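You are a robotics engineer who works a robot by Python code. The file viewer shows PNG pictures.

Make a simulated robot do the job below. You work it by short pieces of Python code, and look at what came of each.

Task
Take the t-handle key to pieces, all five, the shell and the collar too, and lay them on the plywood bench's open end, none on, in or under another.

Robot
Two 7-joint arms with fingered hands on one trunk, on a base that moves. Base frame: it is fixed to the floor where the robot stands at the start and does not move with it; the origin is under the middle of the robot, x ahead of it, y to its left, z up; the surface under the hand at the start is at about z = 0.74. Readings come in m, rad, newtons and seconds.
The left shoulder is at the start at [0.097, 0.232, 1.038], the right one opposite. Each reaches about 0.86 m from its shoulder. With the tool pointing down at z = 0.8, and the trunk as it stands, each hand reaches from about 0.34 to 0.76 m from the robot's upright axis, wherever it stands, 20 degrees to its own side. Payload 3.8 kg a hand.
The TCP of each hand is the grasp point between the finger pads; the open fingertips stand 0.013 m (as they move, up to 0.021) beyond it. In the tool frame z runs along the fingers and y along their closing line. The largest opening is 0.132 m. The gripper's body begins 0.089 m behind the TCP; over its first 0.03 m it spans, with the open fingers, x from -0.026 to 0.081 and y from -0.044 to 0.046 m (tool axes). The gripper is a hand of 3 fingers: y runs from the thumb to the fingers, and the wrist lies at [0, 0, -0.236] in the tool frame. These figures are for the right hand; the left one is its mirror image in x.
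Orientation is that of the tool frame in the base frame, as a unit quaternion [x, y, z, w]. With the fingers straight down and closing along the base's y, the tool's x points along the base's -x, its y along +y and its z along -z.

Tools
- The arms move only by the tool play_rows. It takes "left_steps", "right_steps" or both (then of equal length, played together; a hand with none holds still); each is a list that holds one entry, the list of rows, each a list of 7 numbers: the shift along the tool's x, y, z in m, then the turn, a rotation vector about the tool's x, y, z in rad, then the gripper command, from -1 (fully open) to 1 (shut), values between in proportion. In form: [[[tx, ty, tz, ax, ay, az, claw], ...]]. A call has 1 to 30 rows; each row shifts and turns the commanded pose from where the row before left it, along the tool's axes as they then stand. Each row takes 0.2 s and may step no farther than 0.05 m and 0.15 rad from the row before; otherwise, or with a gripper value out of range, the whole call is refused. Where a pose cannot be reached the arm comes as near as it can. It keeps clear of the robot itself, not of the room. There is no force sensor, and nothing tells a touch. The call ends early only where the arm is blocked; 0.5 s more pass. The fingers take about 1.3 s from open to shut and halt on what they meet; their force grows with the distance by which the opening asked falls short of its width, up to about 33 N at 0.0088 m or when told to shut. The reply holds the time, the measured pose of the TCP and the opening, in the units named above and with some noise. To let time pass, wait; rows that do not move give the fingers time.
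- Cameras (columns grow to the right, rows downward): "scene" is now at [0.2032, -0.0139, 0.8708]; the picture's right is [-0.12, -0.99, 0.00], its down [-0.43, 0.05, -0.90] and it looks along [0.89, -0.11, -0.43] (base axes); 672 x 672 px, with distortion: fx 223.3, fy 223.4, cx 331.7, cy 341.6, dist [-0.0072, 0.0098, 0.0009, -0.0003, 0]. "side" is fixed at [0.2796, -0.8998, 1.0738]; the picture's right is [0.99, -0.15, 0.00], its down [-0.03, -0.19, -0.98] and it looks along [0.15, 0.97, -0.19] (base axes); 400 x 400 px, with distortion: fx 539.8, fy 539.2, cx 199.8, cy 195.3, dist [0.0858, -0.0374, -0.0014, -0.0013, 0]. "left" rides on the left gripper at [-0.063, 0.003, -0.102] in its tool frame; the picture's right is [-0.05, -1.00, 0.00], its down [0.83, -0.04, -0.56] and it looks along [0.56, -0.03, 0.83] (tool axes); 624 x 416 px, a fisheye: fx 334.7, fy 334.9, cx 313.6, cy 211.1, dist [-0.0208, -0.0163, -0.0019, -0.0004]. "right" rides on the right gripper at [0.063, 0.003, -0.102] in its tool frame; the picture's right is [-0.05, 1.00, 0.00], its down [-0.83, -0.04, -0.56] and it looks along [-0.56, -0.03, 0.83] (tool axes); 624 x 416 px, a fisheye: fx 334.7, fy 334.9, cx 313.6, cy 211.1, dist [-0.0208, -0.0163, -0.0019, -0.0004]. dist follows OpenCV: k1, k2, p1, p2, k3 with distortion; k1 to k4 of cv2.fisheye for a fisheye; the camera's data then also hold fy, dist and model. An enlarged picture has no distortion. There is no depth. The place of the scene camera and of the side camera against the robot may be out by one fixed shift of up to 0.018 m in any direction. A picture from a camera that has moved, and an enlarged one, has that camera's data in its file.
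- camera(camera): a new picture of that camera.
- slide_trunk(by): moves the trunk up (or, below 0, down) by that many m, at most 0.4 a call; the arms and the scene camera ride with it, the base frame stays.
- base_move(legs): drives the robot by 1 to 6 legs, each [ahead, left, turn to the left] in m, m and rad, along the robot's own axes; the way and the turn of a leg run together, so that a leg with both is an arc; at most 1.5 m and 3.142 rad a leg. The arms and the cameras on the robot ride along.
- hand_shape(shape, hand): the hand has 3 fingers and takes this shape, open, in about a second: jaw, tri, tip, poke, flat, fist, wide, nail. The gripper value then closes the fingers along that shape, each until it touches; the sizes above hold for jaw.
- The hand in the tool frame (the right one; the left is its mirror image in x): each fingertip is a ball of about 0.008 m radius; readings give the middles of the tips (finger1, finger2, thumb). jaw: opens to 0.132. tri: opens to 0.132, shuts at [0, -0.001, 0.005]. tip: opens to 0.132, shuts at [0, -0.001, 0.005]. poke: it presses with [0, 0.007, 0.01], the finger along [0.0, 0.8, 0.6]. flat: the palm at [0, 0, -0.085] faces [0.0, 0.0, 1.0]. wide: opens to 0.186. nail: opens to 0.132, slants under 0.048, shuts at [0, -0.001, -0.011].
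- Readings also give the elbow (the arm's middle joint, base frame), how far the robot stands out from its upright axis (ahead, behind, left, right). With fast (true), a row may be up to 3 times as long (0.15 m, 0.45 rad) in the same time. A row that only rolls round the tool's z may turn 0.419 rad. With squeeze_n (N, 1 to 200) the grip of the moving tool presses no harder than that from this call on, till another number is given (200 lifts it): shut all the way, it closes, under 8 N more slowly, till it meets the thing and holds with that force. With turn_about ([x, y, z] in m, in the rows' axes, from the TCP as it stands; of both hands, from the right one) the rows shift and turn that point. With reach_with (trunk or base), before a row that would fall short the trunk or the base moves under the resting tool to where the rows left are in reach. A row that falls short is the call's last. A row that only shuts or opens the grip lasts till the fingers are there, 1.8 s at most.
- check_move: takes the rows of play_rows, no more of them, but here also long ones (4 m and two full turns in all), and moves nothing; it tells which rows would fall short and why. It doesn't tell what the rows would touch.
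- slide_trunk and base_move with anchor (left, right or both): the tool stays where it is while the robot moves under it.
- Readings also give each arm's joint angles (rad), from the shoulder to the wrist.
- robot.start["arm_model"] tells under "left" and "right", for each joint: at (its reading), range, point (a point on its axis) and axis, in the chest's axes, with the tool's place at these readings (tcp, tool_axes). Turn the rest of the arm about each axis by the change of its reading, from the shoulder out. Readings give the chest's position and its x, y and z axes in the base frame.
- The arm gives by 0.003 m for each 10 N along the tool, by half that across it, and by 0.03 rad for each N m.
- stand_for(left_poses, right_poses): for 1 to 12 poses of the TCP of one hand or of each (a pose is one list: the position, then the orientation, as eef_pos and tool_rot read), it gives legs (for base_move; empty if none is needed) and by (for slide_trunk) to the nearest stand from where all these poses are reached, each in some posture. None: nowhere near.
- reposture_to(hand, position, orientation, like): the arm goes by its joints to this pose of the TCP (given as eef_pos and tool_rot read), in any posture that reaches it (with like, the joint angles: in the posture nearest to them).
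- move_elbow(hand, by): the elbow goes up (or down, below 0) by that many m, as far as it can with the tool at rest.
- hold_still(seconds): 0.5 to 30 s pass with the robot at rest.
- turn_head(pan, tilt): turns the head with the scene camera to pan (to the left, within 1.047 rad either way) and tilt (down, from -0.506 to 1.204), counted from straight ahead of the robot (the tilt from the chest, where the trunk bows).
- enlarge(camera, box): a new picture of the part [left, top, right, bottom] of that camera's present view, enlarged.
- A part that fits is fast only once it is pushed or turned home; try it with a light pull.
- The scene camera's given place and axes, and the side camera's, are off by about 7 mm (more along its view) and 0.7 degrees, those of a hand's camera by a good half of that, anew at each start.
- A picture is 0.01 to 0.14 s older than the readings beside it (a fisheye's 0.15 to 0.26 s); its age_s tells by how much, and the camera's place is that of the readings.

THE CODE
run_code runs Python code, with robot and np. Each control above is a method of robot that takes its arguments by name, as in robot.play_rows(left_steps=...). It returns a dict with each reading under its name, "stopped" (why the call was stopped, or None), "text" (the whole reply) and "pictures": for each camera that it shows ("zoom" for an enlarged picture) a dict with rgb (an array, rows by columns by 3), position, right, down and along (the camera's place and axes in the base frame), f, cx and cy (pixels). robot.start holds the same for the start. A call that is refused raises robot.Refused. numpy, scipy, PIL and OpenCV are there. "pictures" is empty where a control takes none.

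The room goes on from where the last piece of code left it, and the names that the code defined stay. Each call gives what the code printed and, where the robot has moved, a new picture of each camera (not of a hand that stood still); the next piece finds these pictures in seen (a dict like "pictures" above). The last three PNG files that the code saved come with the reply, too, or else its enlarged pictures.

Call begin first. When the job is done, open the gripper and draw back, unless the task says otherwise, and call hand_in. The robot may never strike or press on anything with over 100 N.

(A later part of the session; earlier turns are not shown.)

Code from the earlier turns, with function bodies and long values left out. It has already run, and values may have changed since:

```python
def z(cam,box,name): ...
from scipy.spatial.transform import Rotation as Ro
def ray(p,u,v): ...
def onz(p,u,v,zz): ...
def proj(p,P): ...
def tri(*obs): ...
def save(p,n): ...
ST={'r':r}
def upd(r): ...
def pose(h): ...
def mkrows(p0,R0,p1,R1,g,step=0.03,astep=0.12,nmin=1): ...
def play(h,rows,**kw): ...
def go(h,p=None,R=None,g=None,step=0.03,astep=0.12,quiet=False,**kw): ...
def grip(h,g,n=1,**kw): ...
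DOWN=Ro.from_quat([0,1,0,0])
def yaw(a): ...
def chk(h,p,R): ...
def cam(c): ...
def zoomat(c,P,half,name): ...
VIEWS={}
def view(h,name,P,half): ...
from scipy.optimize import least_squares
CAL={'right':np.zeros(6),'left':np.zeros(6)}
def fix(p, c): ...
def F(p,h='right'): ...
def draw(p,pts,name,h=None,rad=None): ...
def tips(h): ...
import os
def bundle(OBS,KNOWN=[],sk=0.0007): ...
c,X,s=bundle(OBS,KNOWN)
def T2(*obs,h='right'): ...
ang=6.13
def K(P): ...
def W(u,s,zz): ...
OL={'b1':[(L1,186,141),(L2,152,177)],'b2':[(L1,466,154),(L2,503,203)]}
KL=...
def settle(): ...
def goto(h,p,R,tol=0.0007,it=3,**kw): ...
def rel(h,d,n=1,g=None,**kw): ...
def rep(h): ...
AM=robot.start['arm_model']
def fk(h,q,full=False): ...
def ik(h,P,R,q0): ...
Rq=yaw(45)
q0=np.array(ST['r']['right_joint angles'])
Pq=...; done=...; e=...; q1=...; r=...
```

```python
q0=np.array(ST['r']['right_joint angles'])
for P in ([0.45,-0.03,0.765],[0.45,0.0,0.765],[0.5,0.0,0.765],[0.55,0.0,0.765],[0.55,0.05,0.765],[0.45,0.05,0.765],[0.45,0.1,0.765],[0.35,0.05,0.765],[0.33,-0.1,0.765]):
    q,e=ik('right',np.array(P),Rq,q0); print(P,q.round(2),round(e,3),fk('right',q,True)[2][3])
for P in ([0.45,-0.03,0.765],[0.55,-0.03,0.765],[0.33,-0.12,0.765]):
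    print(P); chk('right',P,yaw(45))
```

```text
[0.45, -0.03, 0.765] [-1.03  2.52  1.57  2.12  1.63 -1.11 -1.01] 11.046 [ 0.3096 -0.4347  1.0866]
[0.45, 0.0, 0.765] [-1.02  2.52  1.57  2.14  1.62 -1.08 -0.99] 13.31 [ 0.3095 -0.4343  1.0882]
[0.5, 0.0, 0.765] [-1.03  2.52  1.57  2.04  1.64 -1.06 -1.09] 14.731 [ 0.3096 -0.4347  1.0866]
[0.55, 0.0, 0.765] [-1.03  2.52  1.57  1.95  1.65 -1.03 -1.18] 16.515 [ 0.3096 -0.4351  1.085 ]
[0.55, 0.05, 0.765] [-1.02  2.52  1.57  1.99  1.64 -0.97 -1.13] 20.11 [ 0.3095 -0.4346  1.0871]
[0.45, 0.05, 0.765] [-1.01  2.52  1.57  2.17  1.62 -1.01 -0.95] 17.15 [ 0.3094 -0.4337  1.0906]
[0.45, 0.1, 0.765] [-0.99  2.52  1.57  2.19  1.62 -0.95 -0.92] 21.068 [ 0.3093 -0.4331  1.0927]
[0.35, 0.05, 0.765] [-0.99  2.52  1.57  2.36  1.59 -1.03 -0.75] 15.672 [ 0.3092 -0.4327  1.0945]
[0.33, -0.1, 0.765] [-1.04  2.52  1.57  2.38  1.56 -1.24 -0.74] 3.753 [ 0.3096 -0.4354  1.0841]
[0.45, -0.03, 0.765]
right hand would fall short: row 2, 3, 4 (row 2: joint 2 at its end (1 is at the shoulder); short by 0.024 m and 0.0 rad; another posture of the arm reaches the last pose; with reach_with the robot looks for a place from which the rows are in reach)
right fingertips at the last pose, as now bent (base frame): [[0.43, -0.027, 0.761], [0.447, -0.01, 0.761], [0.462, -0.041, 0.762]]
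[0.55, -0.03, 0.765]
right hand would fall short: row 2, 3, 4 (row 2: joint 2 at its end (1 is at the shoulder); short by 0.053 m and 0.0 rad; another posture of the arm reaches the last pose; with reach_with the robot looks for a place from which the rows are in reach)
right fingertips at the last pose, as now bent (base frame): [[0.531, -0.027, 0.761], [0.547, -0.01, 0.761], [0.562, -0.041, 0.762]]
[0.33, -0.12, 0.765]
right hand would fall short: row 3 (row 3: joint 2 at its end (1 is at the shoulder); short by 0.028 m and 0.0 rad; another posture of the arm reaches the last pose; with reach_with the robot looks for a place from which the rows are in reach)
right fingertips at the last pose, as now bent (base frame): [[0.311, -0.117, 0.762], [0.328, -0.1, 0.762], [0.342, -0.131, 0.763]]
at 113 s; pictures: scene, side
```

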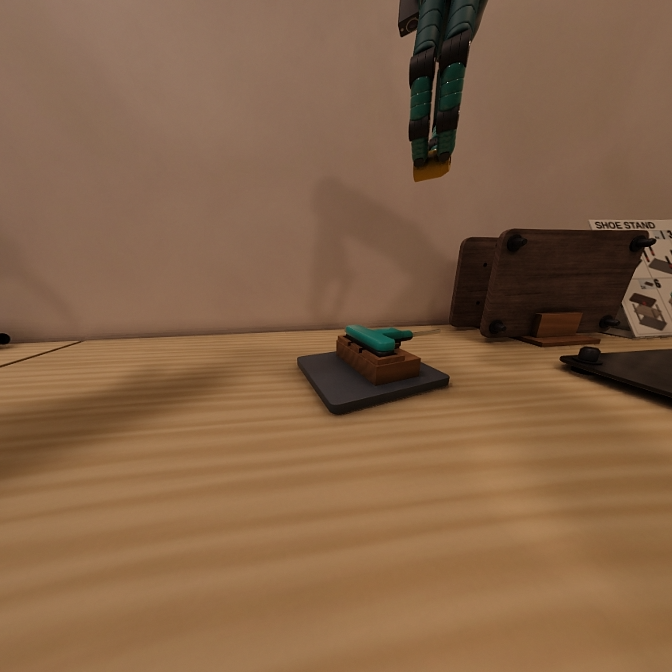

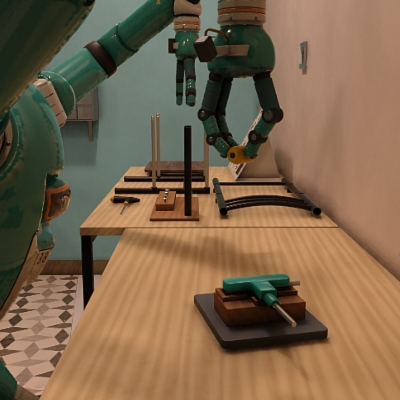

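```python
m=AM['right']
a1=np.array(m['axis'][0]);a2=np.array(m['axis'][1]);a3=np.array(m['axis'][2])
qs=np.linspace(1.5,2.3,161); d=[abs(a1@Ro.from_rotvec(a2*(x-m['at'][1])).apply(a3)) for x in qs]; print('aligned at j2',qs[np.argmax(d)],max(d))
def ikfix(h,P,R,q0,j,val):
    rg=np.array(AM[h]['range'])
    def f(q):
        p,r=fk(h,q); return np.r_[(p-P)*100,(r.inv()*R).as_rotvec()*30,(q[j]-val)*5,(q-q0)*0.02]
    s=least_squares(f,np.clip(q0,rg[:,0]+0.06,rg[:,1]-0.06),bounds=(rg[:,0]+0.05,rg[:,1]-0.05)); return s.x,np.linalg.norm(s.fun[:7])
for Pq in ([0.42,-0.36,1.02],[0.42,-0.40,1.02],[0.38,-0.36,1.02]):
    q=q0.copy(); print(Pq)
    for v in (-0.3,0.4,1.1,1.8,2.4):
        q[2]-=v-q[0]; q[0]=v
        q,e=ikfix('right',np.array(Pq),Rq,q,0,v); print(q.round(2),round(e,3),fk('right',q,True)[2][3])
```

```text
aligned at j2 1.8699999999999999 1.0000055119385476
[0.42, -0.36, 1.02]
[-0.3   2.08  1.34  1.74  2.05 -1.89 -1.69] 0.0 [ 0.1844 -0.5105  1.1501]
[ 0.4   2.19  0.51  1.77  2.2  -1.73 -1.79] 0.0 [ 0.161  -0.4951  1.1921]
[ 0.68  2.47 -0.    1.82  2.43 -1.48 -2.01] 2.264 [ 0.1227 -0.4464  1.2563]
[ 1.96  1.78 -0.82  1.91  2.01 -1.96 -1.61] 1.377 [ 0.1989 -0.5273  1.1174]
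[ 2.4   1.78 -1.3   1.89  2.02 -1.94 -1.63] 0.0 [ 0.1981 -0.5214  1.1373]
[0.42, -0.4, 1.02]
[-0.3   2.02  1.33  1.68  2.   -1.93 -1.81] 0.0 [ 0.1723 -0.5204  1.1398]
[ 0.4   2.09  0.55  1.71  2.11 -1.83 -1.86] 0.0 [ 0.1583 -0.513   1.1656]
[ 0.77  2.28 -0.    1.77  2.27 -1.63 -1.99] 1.888 [ 0.1249 -0.4885  1.2135]
[ 1.87  1.86 -0.78  1.84  1.99 -1.96 -1.75] 1.124 [ 0.1765 -0.5334  1.1191]
[ 2.41  1.84 -1.34  1.83  1.98 -1.96 -1.76] 0.078 [ 0.1797 -0.5288  1.1322]
[0.38, -0.36, 1.02]
[-0.3   1.99  1.42  1.88  2.08 -1.94 -1.61] 0.0 [ 0.1626 -0.526   1.1352]
[ 0.4   2.01  0.7   1.9   2.14 -1.89 -1.64] 0.0 [ 0.1541 -0.5235  1.148 ]
[ 0.94  2.23 -0.    1.95  2.28 -1.68 -1.79] 0.985 [ 0.1143 -0.5011  1.1995]
[ 1.83  1.88 -0.66  2.01  2.1  -1.96 -1.57] 0.642 [ 0.1681 -0.5344  1.1222]
[ 2.4   1.87 -1.25  2.02  2.09 -1.95 -1.58] 0.0 [ 0.1692 -0.5317  1.1317]
at 113 s; pictures: none, as the robot has not moved
```

```python
Pq=np.array([0.38,-0.37,0.96])
go('right',Pq,Rq)
q=np.array(ST['r']['right_joint angles']); print(q)
def repo(h,P,R,q):
    try:
        r=upd(robot.reposture_to(hand=h,position=list(map(float,P)),orientation=list(map(float,R.as_quat())),like=list(map(float,q))))
        print('ok',r[h+'_joint angles'],r[h+'_gripper_width'],pose(h)[0]); return True
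    except robot.Refused as ex: print(ex); return False
for v in (0.4,1.1,1.8,2.3):
    q=np.array(ST['r']['right_joint angles'])
    q[2]-=v-q[0]; q[0]=v; q[1]=1.87+(0.05 if v<1.3 else -0.05)
    P,R=fk('right',q); print(v,q,P,R.apply([0,0,1]))
    if not repo('right',P,R,q): break
```

```text
right at [ 0.3799 -0.3694  0.9591] err [-0.0001  0.0006 -0.0009] aerr 0.0024 w 0.019
[-0.321  1.904  1.295  2.     2.002 -1.799 -1.634]
0.4 [ 0.4    1.92   0.574  2.     2.002 -1.799 -1.634] [ 0.391  -0.3744  0.9601] [ 0.0116 -0.0233 -0.9997]
ok [-0.323, 1.925, 1.281, 1.974, 1.972, -1.792, -1.634] 0.019 [ 0.3906 -0.3738  0.9598]
1.1 [ 1.1    1.92  -0.142  1.974  1.972 -1.792 -1.634] [ 0.4087 -0.3912  0.9629] [ 0.0322 -0.0265 -0.9991]
ok [0.942, 1.909, 0.033, 1.967, 1.969, -1.803, -1.625] 0.0182 [ 0.4075 -0.3922  0.9662]
1.8 [ 1.8    1.82  -0.825  1.967  1.969 -1.803 -1.625] [ 0.4264 -0.3641  0.9624] [ 0.0158  0.027  -0.9995]
ok [1.73, 1.815, -0.735, 1.965, 1.967, -1.819, -1.614] 0.0185 [ 0.4262 -0.3649  0.9631]
2.3 [ 2.3    1.82  -1.305  1.965  1.967 -1.819 -1.614] [ 0.4275 -0.364   0.9779] [ 0.025  -0.0047 -0.9997]
ok [2.285, 1.822, -1.293, 1.963, 1.97, -1.815, -1.616] 0.0185 [ 0.4272 -0.3629  0.9785]
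at 123 s; pictures: scene, right, side
```

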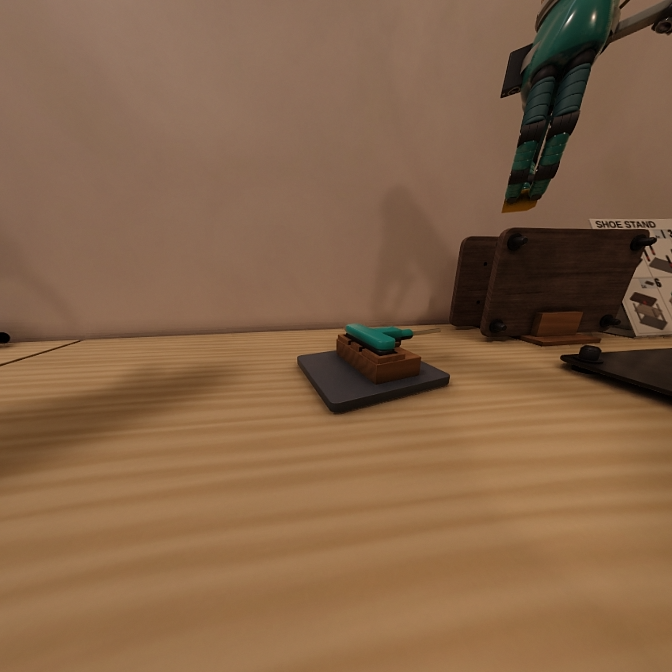

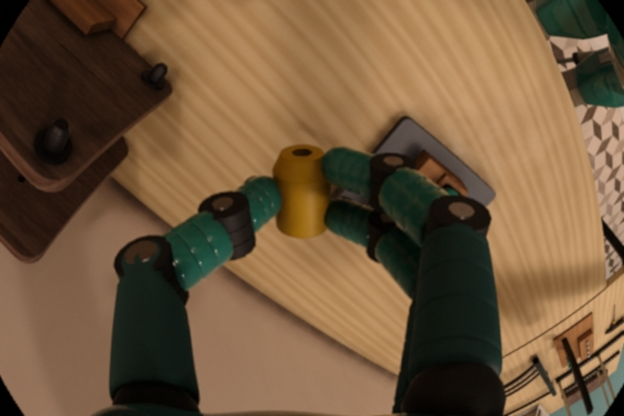

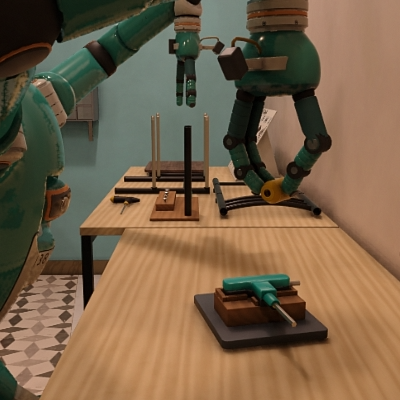

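```python
go('right',[0.42,-0.15,0.93],yaw(20))
print(ST['r']['right_joint angles'])
chk('right',[0.39,0.12,0.85],yaw(0))
go('right',[0.39,0.12,0.85],yaw(0))
chk('right',[0.39,0.12,0.76],yaw(0))
go('right',[0.39,0.12,0.79],yaw(0),step=0.015)
upd(robot.turn_head(pan=0.4,tilt=0.4))
print(ST['r']['right_joint angles'],tips('right'))
zoomat('scene',pose('right')[0]-[0,0,0.015],70,'a')
```

```text
right at [ 0.4208 -0.1493  0.9277] err [ 0.0008  0.0007 -0.0023] aerr 0.0089 w 0.0185
[2.316, 1.285, -1.326, 2.11, 1.965, -1.623, -0.562]
every row is in reach
right fingertips at the last pose, as now bent (base frame): [[0.377, 0.133, 0.847], [0.401, 0.133, 0.847], [0.389, 0.102, 0.848]]
right at [0.3894 0.1187 0.8511] err [-0.0006 -0.0013  0.0011] aerr 0.0063 w 0.0185
every row is in reach
right fingertips at the last pose, as now bent (base frame): [[0.378, 0.135, 0.756], [0.402, 0.134, 0.756], [0.39, 0.104, 0.757]]
right at [0.3909 0.1199 0.7932] err [ 0.0009 -0.0001  0.0032] aerr 0.0049 w 0.0181
[2.321, 0.407, -1.546, 1.681, 1.759, -1.335, 0.169] [[0.3783 0.1354 0.7884]
 [0.4026 0.1349 0.7892]
 [0.3908 0.1042 0.7882]]
at 131 s; pictures: scene, right, side, a.png
```

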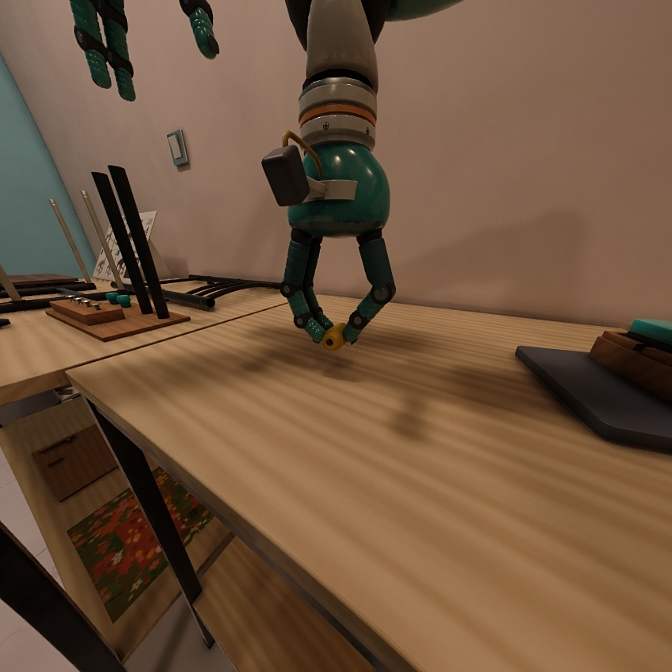

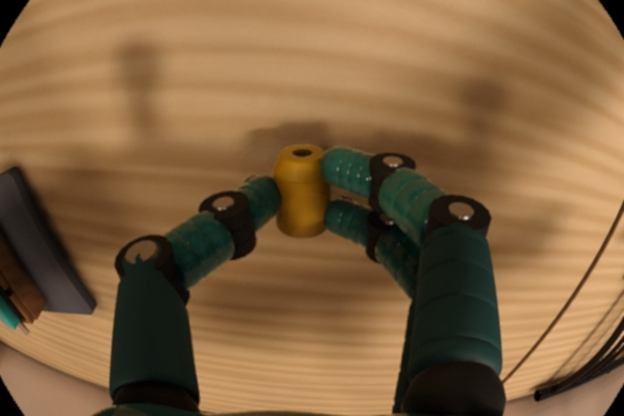

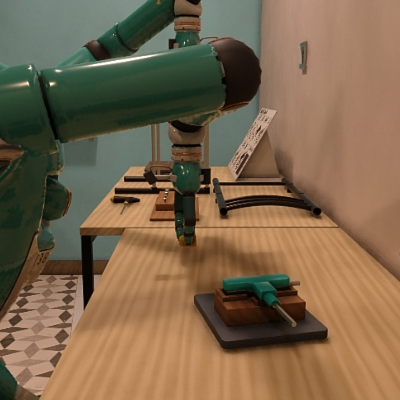

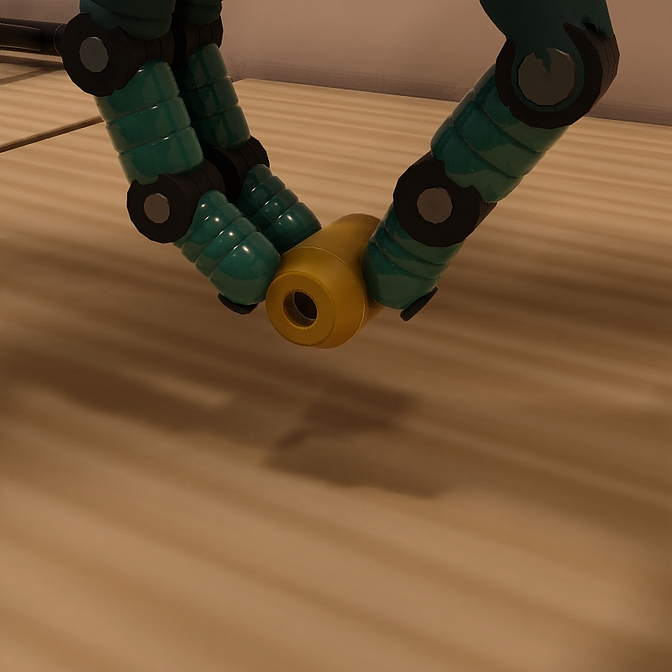

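```python
def touch(h,d=0.002,nmax=12,lag=0.0028):
    z0=pose(h)[0][2]; out=[]
    for i in range(1,nmax+1):
        rel(h,[0,0,-d]); zz=pose(h)[0][2]; e=zz-(z0-i*d); out.append((round(zz,4),round(e,4)))
        if e>lag: break
    print(out); return zz,e
rel('right',[0,0,0.769-pose('right')[0][2]],n=4); settle(); print(pose('right')[0])
touch('right',0.002,9,0.0025)
print(tips('right'))
zoomat('scene',pose('right')[0]-[0,0,0.005],50,'a')
```

```text
[0.3894 0.1191 0.7678]
[(np.float64(0.7653), np.float64(-0.0005)), (np.float64(0.7629), np.float64(-0.0009)), (np.float64(0.7616), np.float64(-0.0002)), (np.float64(0.7613), np.float64(0.0015)), (np.float64(0.7602), np.float64(0.0024)), (np.float64(0.7599), np.float64(0.0041))]
[[0.3757 0.134  0.7551]
 [0.4    0.1335 0.756 ]
 [0.3878 0.102  0.7558]]
at 135 s; pictures: scene, right, side, a.png
```

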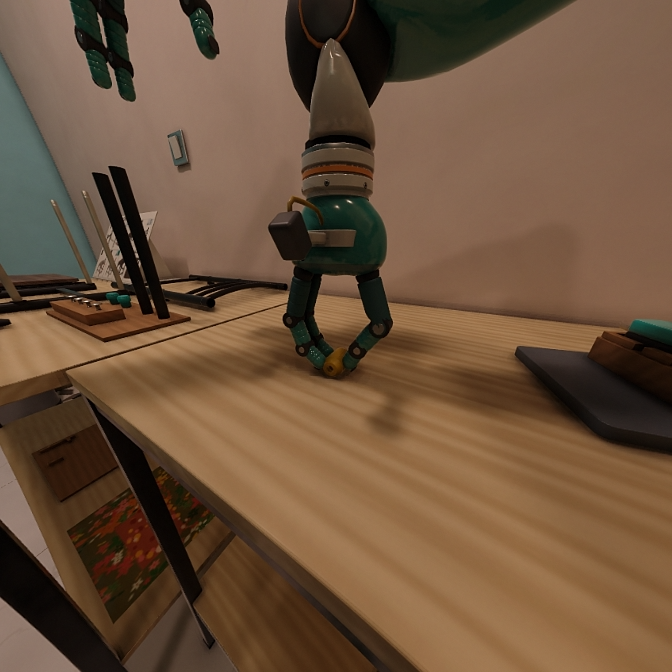

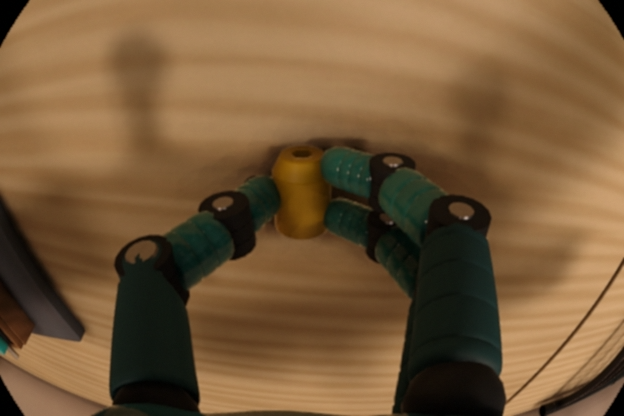

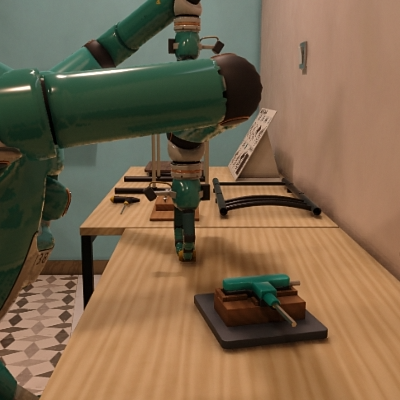

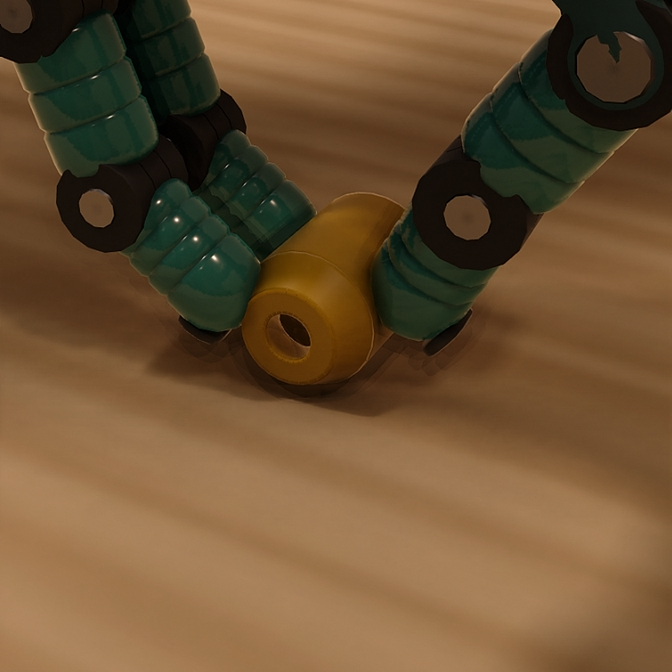

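```python
rel('right',[0,0,0.0025]); print(pose('right')[0])
play('right',[[0,0,0,0,0,0,g] for g in (0.75,0.70,0.66,0.62,0.58,0.55)]); print(ST['r']['right_gripper_width'])
upd(robot.hold_still(seconds=1.0))
zoomat('scene',pose('right')[0]-[0,0,0.005],50,'a')
grip('right',0.4)
rel('right',[0,0,0.06],n=6)
upd(robot.hold_still(seconds=2.0))
zoomat('scene',[0.39,0.12,0.757],50,'b')
```

```text
[0.388  0.1191 0.7603]
0.0285
right width 0.0385 tips [[0.0113, 0.0267, 0.0051], [-0.012, 0.0275, 0.0048], [-0.0002, -0.028, 0.0031]]
at 143 s; pictures: scene, right, side, a.png, b.png
```

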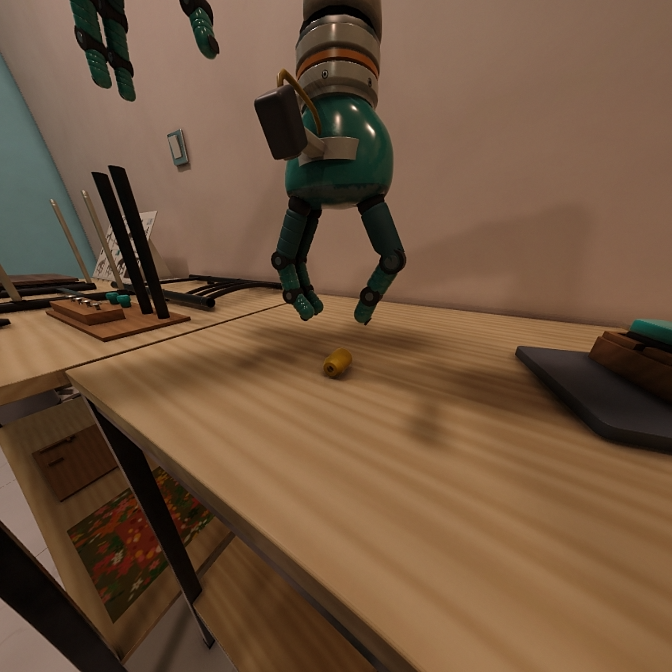

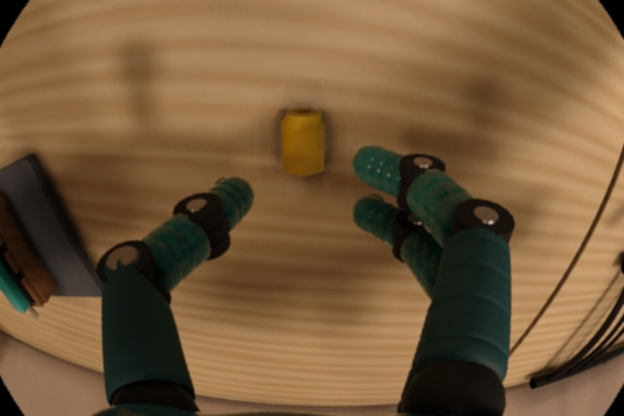

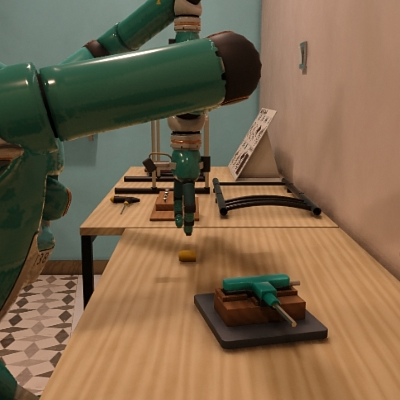

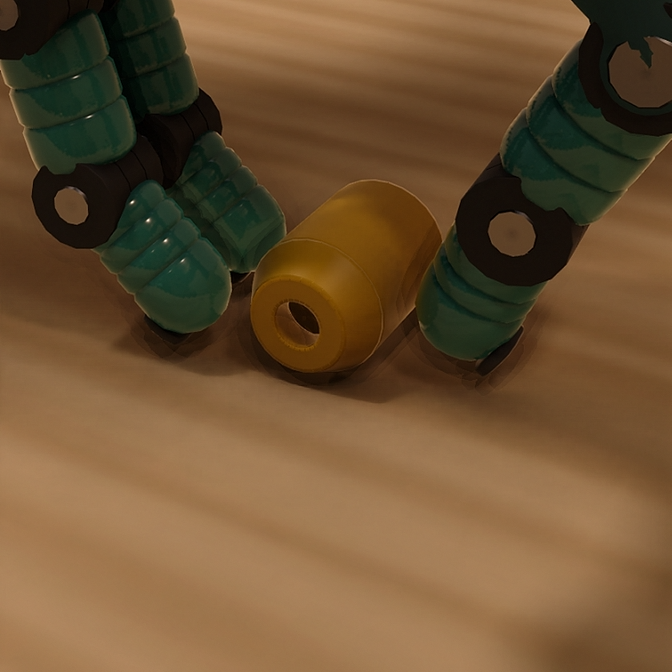

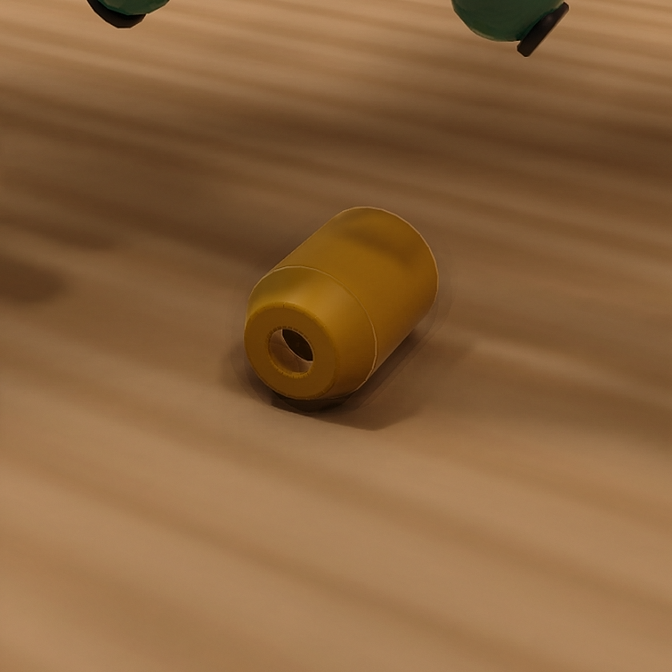

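```python
go('right',[0.40,0.10,0.92],yaw(0))
go('right',[0.44,-0.30,0.93],yaw(60))
RO=yaw(90+ang)*Ro.from_euler('y',-25,degrees=True)
chk('right',W(0,0.13,0.88),RO)
go('right',W(0,0.13,0.88),RO)
upd(robot.turn_head(pan=-0.3,tilt=0.3))
print(ST['r']['right_joint angles'])
RT=yaw(ang-90)
go('left',[0.45,0.10,0.97],yaw(-40))
chk('left',W(0,-0.048,0.87),RT)
go('left',W(0,-0.048,0.87),RT,g=-0.8)
print(ST['r']['left_joint angles']); settle(); rep('left')
L3=view('left','L3',W(0,-0.03,0.80),150)
view('right','R3',W(0,-0.03,0.80),80)
```

```text
right at [0.3995 0.1    0.9216] err [-0.0005  0.      0.0016] aerr 0.0063 w 0.0387
right at [ 0.4406 -0.3011  0.9296] err [ 0.0006 -0.0011 -0.0004] aerr 0.0063 w 0.0387
every row is in reach
right fingertips at the last pose, as now bent (base frame): [[0.447, -0.364, 0.87], [0.445, -0.342, 0.88], [0.503, -0.348, 0.876]]
right at [ 0.4747 -0.3524  0.8793] err [-0.0005  0.0006 -0.0007] aerr 0.005 w 0.0387
[1.784, 1.805, -1.201, 1.73, 2.22, -1.422, -2.906]
left at [0.4494 0.0979 0.9701] err [-0.0006 -0.0021  0.0001] aerr 0.005 w 0.1311
every row is in reach
left fingertips at the last pose, as now bent (base frame): [[0.532, -0.179, 0.867], [0.53, -0.156, 0.867], [0.381, -0.183, 0.868]]
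left at [ 0.4552 -0.1753  0.8714] err [-0.001   0.0007  0.0014] aerr 0.0081 w 0.1182
[2.358, 0.237, -1.351, 1.182, -1.363, 1.593, -1.583]
left tcp(K) [-0.0007 -0.0493  0.8714] w 0.1182 tips(K) [[0.0662, -0.0363, 0.8656], [0.0668, -0.0606, 0.8646], [-0.0683, -0.0493, 0.8676]]
at 157 s; pictures: scene, right, left, side, L3.png, R3.png
```

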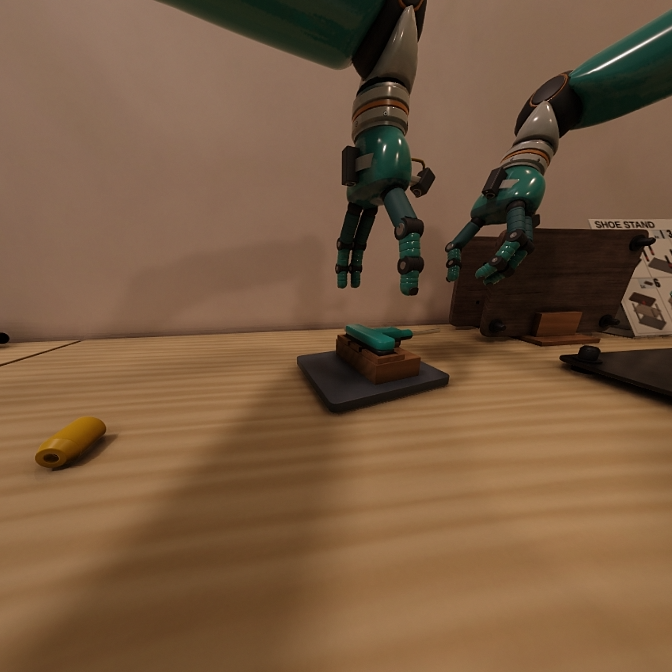

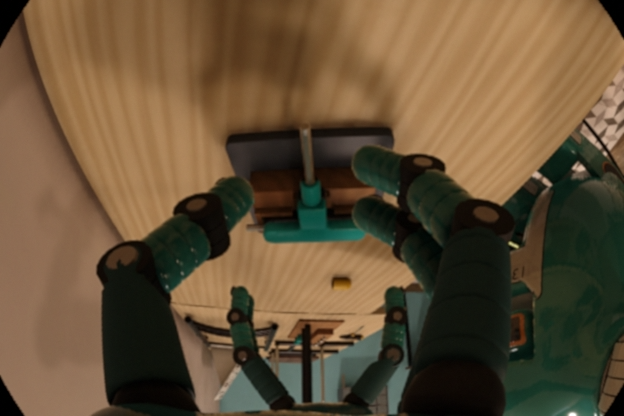

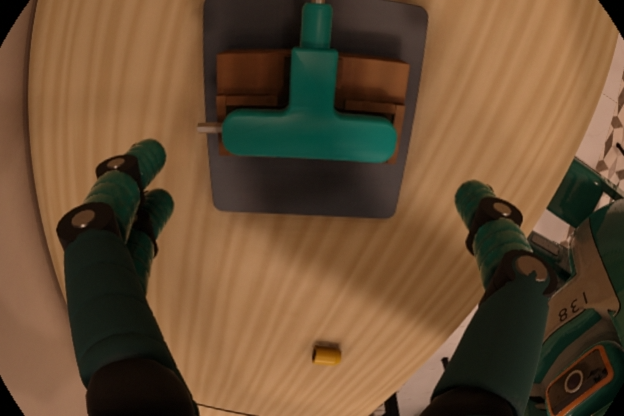

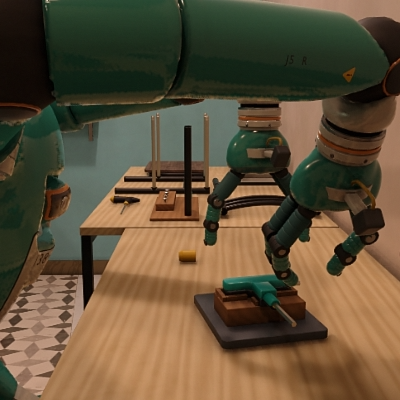

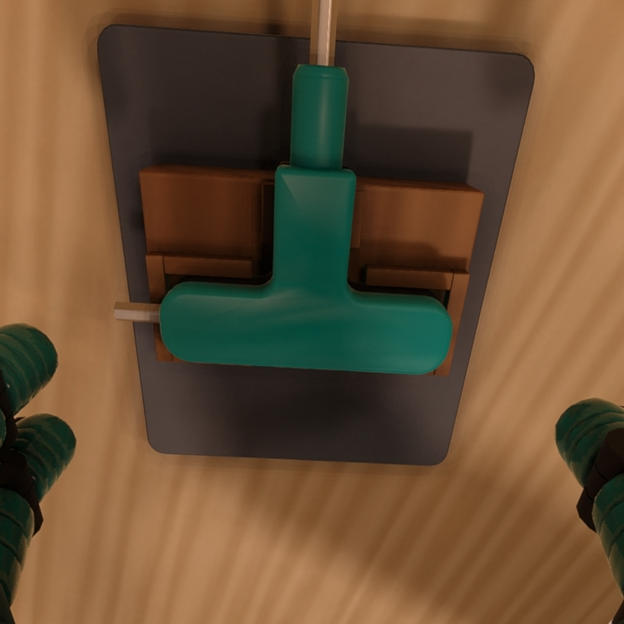

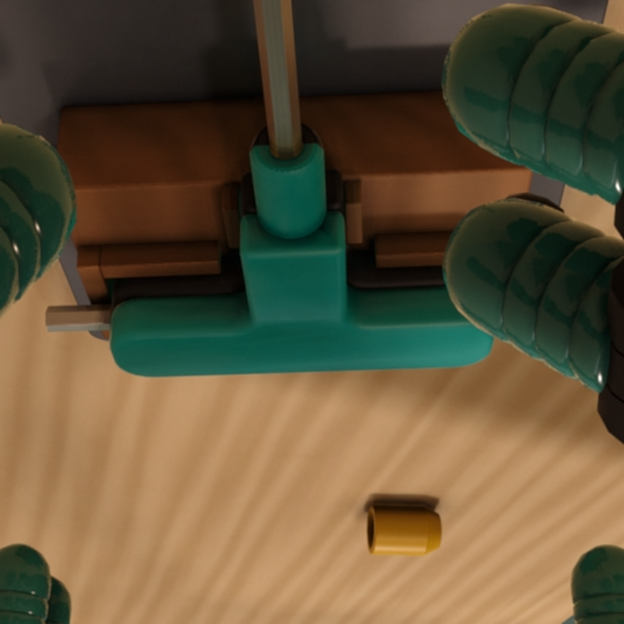

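```python
grip('right',-1)
KL2=KL+[(L3,483,192,X['c1']),(L3,139,171,X['c2']),(L3,115,311,X['side'])]
cl,XL,s=bundle(OL,KL2); print(cl,s.cost); CAL['left']=cl
for p,u,v,P in KL2: print(proj(F(p,'left'),P),u,v)
TL=tips('left')
za=z('left',[110,130,210,230],'x'); zb=z('left',[430,150,530,250],'y'); os.remove('x.png'); os.remove('y.png')
draw(za,TL[:2],'a','left',0.008); draw(zb,TL[2:],'b','left',0.008)
print(proj(F(za,'left'),TL[:2]),proj(F(zb,'left'),TL[2:]),za['f'],zb['f'])
```

```text
right width 0.1305 tips [[0.0116, 0.0744, 0.0047], [-0.0127, 0.0747, 0.0048], [-0.0001, -0.0751, 0.0041]]
[-0.001  -0.0025 -0.0058 -0.0158  0.0028  0.0081] 79.956312025518
[[313.015  422.9616]] 310 425
[[482.1228 214.0808]] 486 209
[[200.5762 274.5231]] 197 268
[[437.3483 281.5508]] 441 279
[[308.7956 414.9885]] 308 415
[[507.5612 278.6618]] 516 271
[[486.3154 178.24  ]] 483 192
[[139.1845 161.7355]] 139 171
[[117.8559 305.2997]] 115 311
[[289.5767 219.0671]
 [358.5451 466.749 ]] [[227.7787 314.215 ]] 1541.6 1500.2
at 158 s; pictures: scene, right, side, a.png, b.png
```

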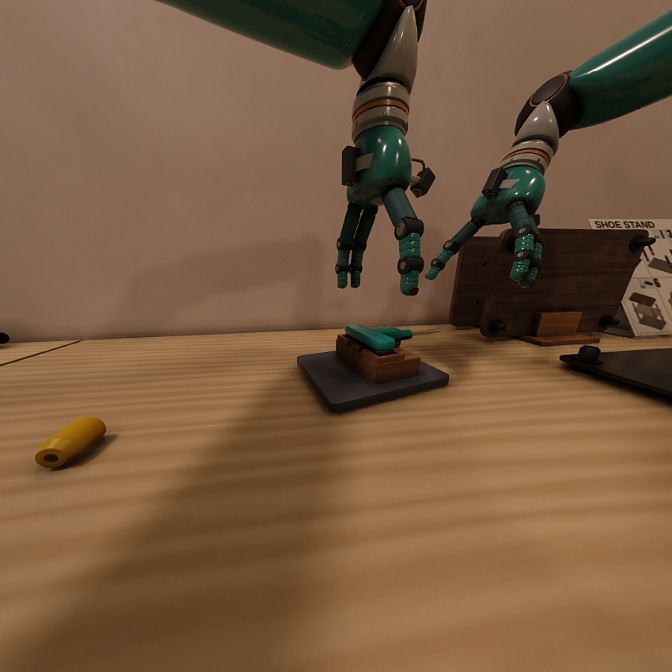

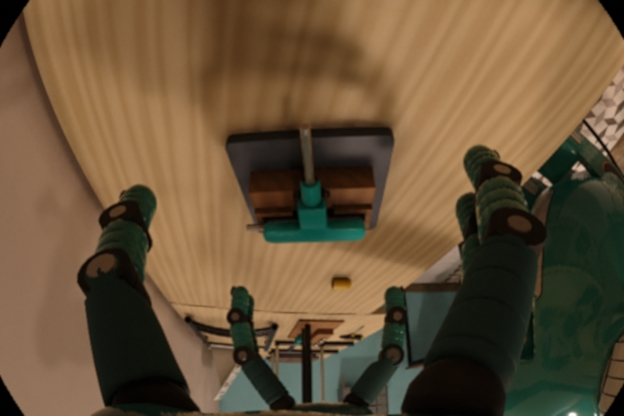

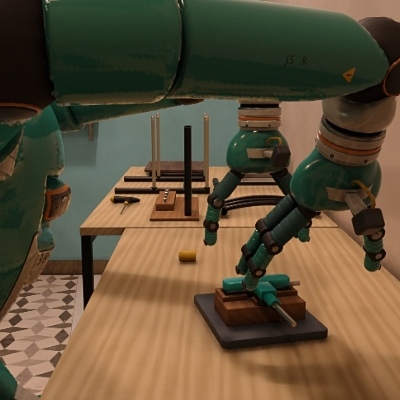

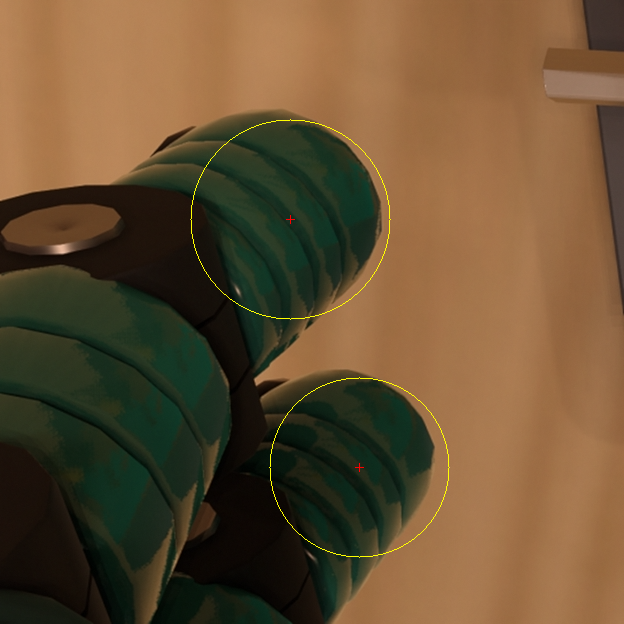

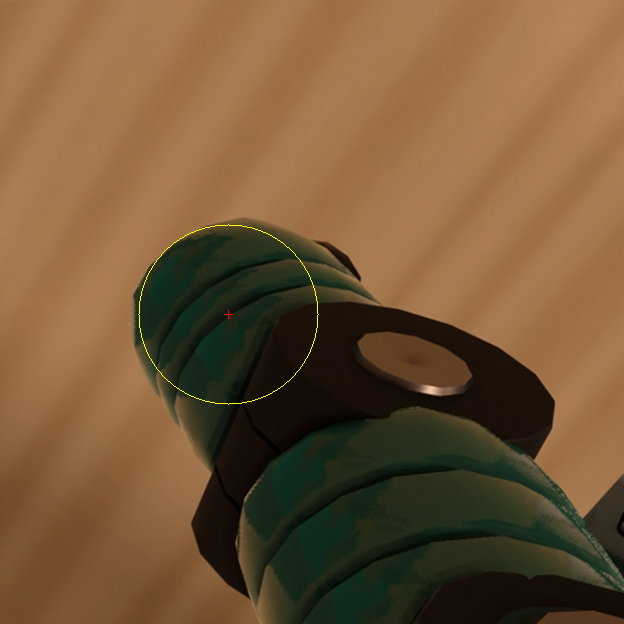

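```python
KT=[(za,273,211,TL[0]),(za,338,459,TL[1]),(zb,231,309,TL[2])]
def f(x):
    c=x[:6];res=[]
    for i,(p,u,v,Xi) in enumerate(KL2):
        off=x[6:9]+(x[9:12] if i>=6 else 0)
        oo,d=ray(fix(p,c),u,v); e=Xi+off-oo; res+=list((e-d*(d@e))/0.0006)
    for p,u,v,Xi in KT:
        oo,d=ray(fix(p,c),u,v); e=Xi-oo; res+=list((e-d*(d@e))/0.0006)
    return np.r_[res,c[:3]/np.array([0.003,0.003,0.005]),c[3:]/0.006,x[6:9]/0.003,x[9:12]/0.002]
s=least_squares(f,np.zeros(12)); print(s.x,s.cost); CAL['left']=s.x[:6]
print(np.round(s.fun[:36].reshape(-1,3),1))
FL=F(L3,'left')
for n,(u,v,zz) in dict(side=(115,311,0.7927),c1=(483,192,0.7815),c2=(139,171,0.7815),e1=(160,318,0.801),e2=(454,333,0.801),back=(305,368,0.804),front=(400,292,0.800),front2=(220,283,0.800)).items(): print(n,K(onz(FL,u,v,zz)))
R3=VIEWS['R3']['zoom']
print(K(onz(F(R3),47,319,0.7927)), K(onz(F(R3),59,189,0.7815)))
```

```text
[-0.0007 -0.0001 -0.0027  0.0008  0.0041 -0.0017  0.      0.0046 -0.0007  0.0003 -0.0009 -0.0005] 9.449294104682377
[[ 0.8  1.  -1. ]
 [-0.3  0.3 -0.2]
 [ 0.9 -0.6  0.3]
 [-1.3 -0.1 -0.4]
 [ 0.3 -0.3  0.8]
 [-0.4 -0.7  0.6]
 [ 0.2 -0.6 -0.1]
 [ 0.1 -0.   0. ]
 [-0.4  0.8  0.2]
 [ 0.8 -1.4 -0.3]
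 [ 0.5 -0.4 -0. ]
 [-1.1  0.6  1.1]]
side [ 0.0689 -0.0511  0.7927]
c1 [-0.0556 -0.0082  0.7815]
c2 [ 0.058  -0.0078  0.7815]
e1 [ 0.0511 -0.0499  0.801 ]
e2 [-0.0497 -0.0502  0.801 ]
back [ 0.0013 -0.0645  0.804 ]
front [-0.0292 -0.0374  0.8   ]
front2 [ 0.0305 -0.0374  0.8   ]
[ 0.0681 -0.0478  0.7927] [ 0.0563 -0.0039  0.7815]
at 158 s; pictures: none, as the robot has not moved
```

```python
PT=W(0.0015,-0.0508,0.8045)
rel('left',PT+[0,0,0.02]-pose('left')[0],n=4); settle(); rep('left')
p=zoomat('left',W(0,-0.05,0.80),170,'x'); os.remove('x.png'); draw(p,list(tips('left'))+[W(0.069,-0.0508,0.7927)],'a','left',0.008)
zoomat('right',W(0,-0.04,0.805),90,'b')
zoomat('scene',W(0,-0.04,0.805),55,'c')
```

```text
left tcp(K) [ 0.0036 -0.0499  0.8262] w 0.1182 tips(K) [[0.0705, -0.0369, 0.8204], [0.0711, -0.0612, 0.8194], [-0.064, -0.0499, 0.8224]]
at 160 s; pictures: scene, left, side, a.png, b.png, c.png
```

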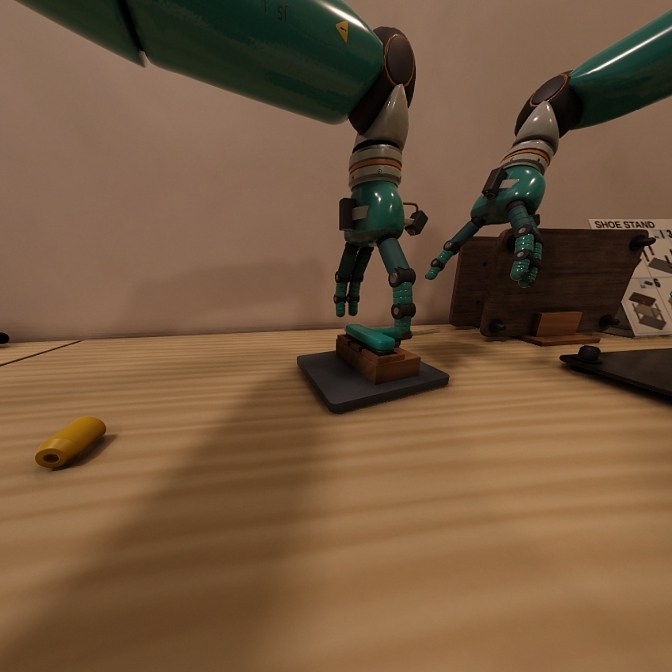

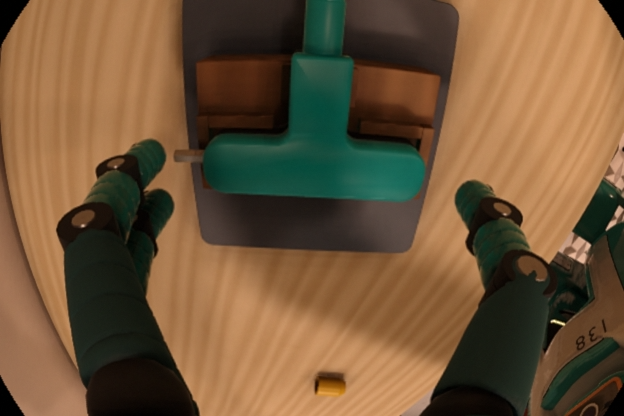

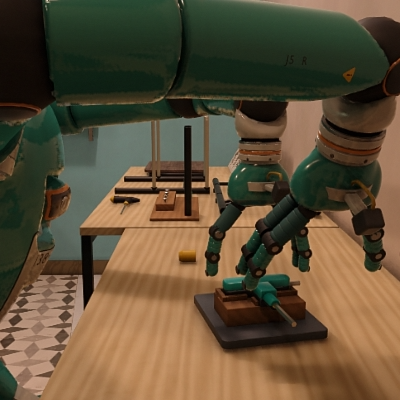

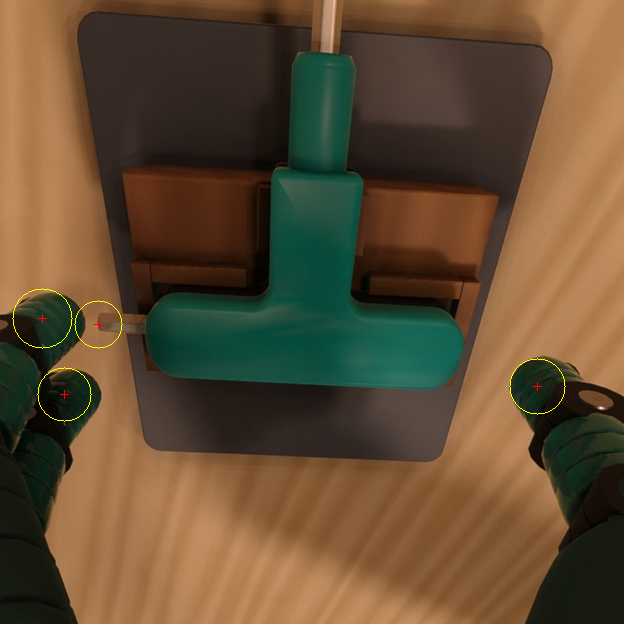

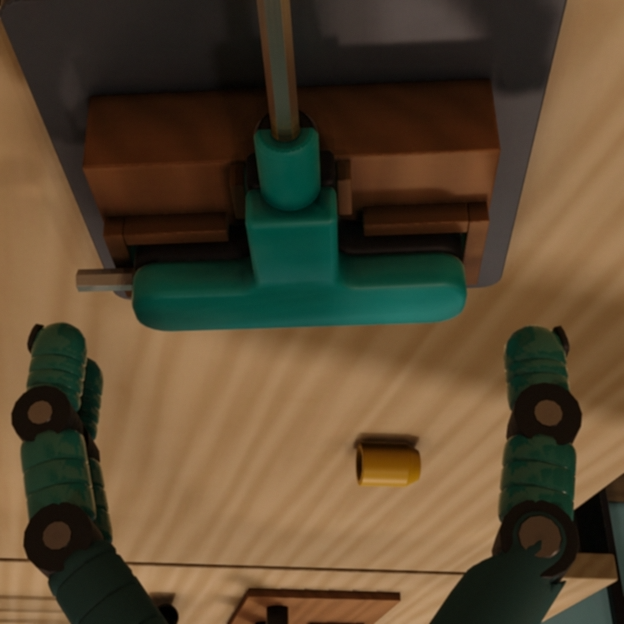

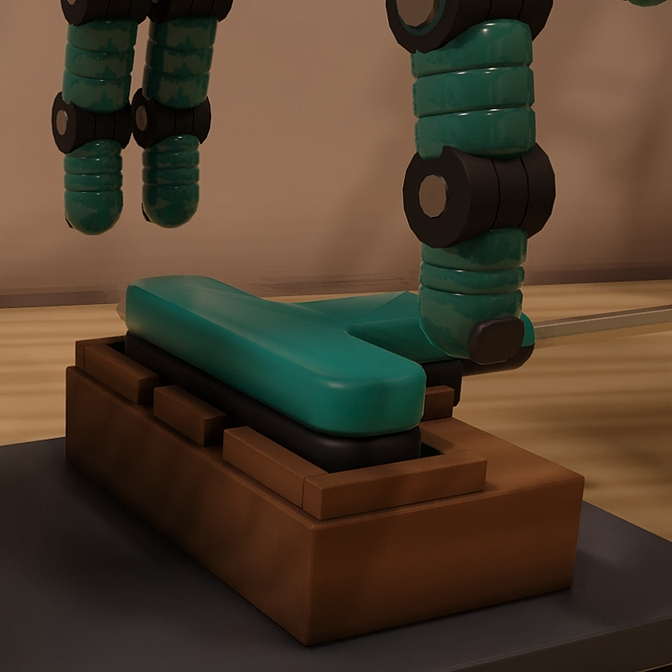

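```python
rel('left',W(0.002,-0.0513,0.8115)-pose('left')[0],n=3); settle(); rep('left')
d=W(0.0015,-0.0513,0.8048)-pose('left')[0]; d[:2]*=0.6
rel('left',d,n=2); settle(); rep('left')
p=zoomat('left',W(0.06,-0.05,0.80),70,'a')
zoomat('right',W(0,-0.04,0.80),90,'b')
zoomat('scene',W(0,-0.04,0.80),55,'c')
```

```text
left tcp(K) [ 0.0006 -0.0513  0.8113] w 0.1182 tips(K) [[0.0675, -0.0384, 0.8055], [0.0682, -0.0627, 0.8045], [-0.067, -0.0514, 0.8075]]
left tcp(K) [ 0.001  -0.0512  0.8049] w 0.1182 tips(K) [[0.0679, -0.0382, 0.7991], [0.0686, -0.0625, 0.7981], [-0.0666, -0.0512, 0.8011]]
at 163 s; pictures: scene, left, side, a.png, b.png, c.png
```

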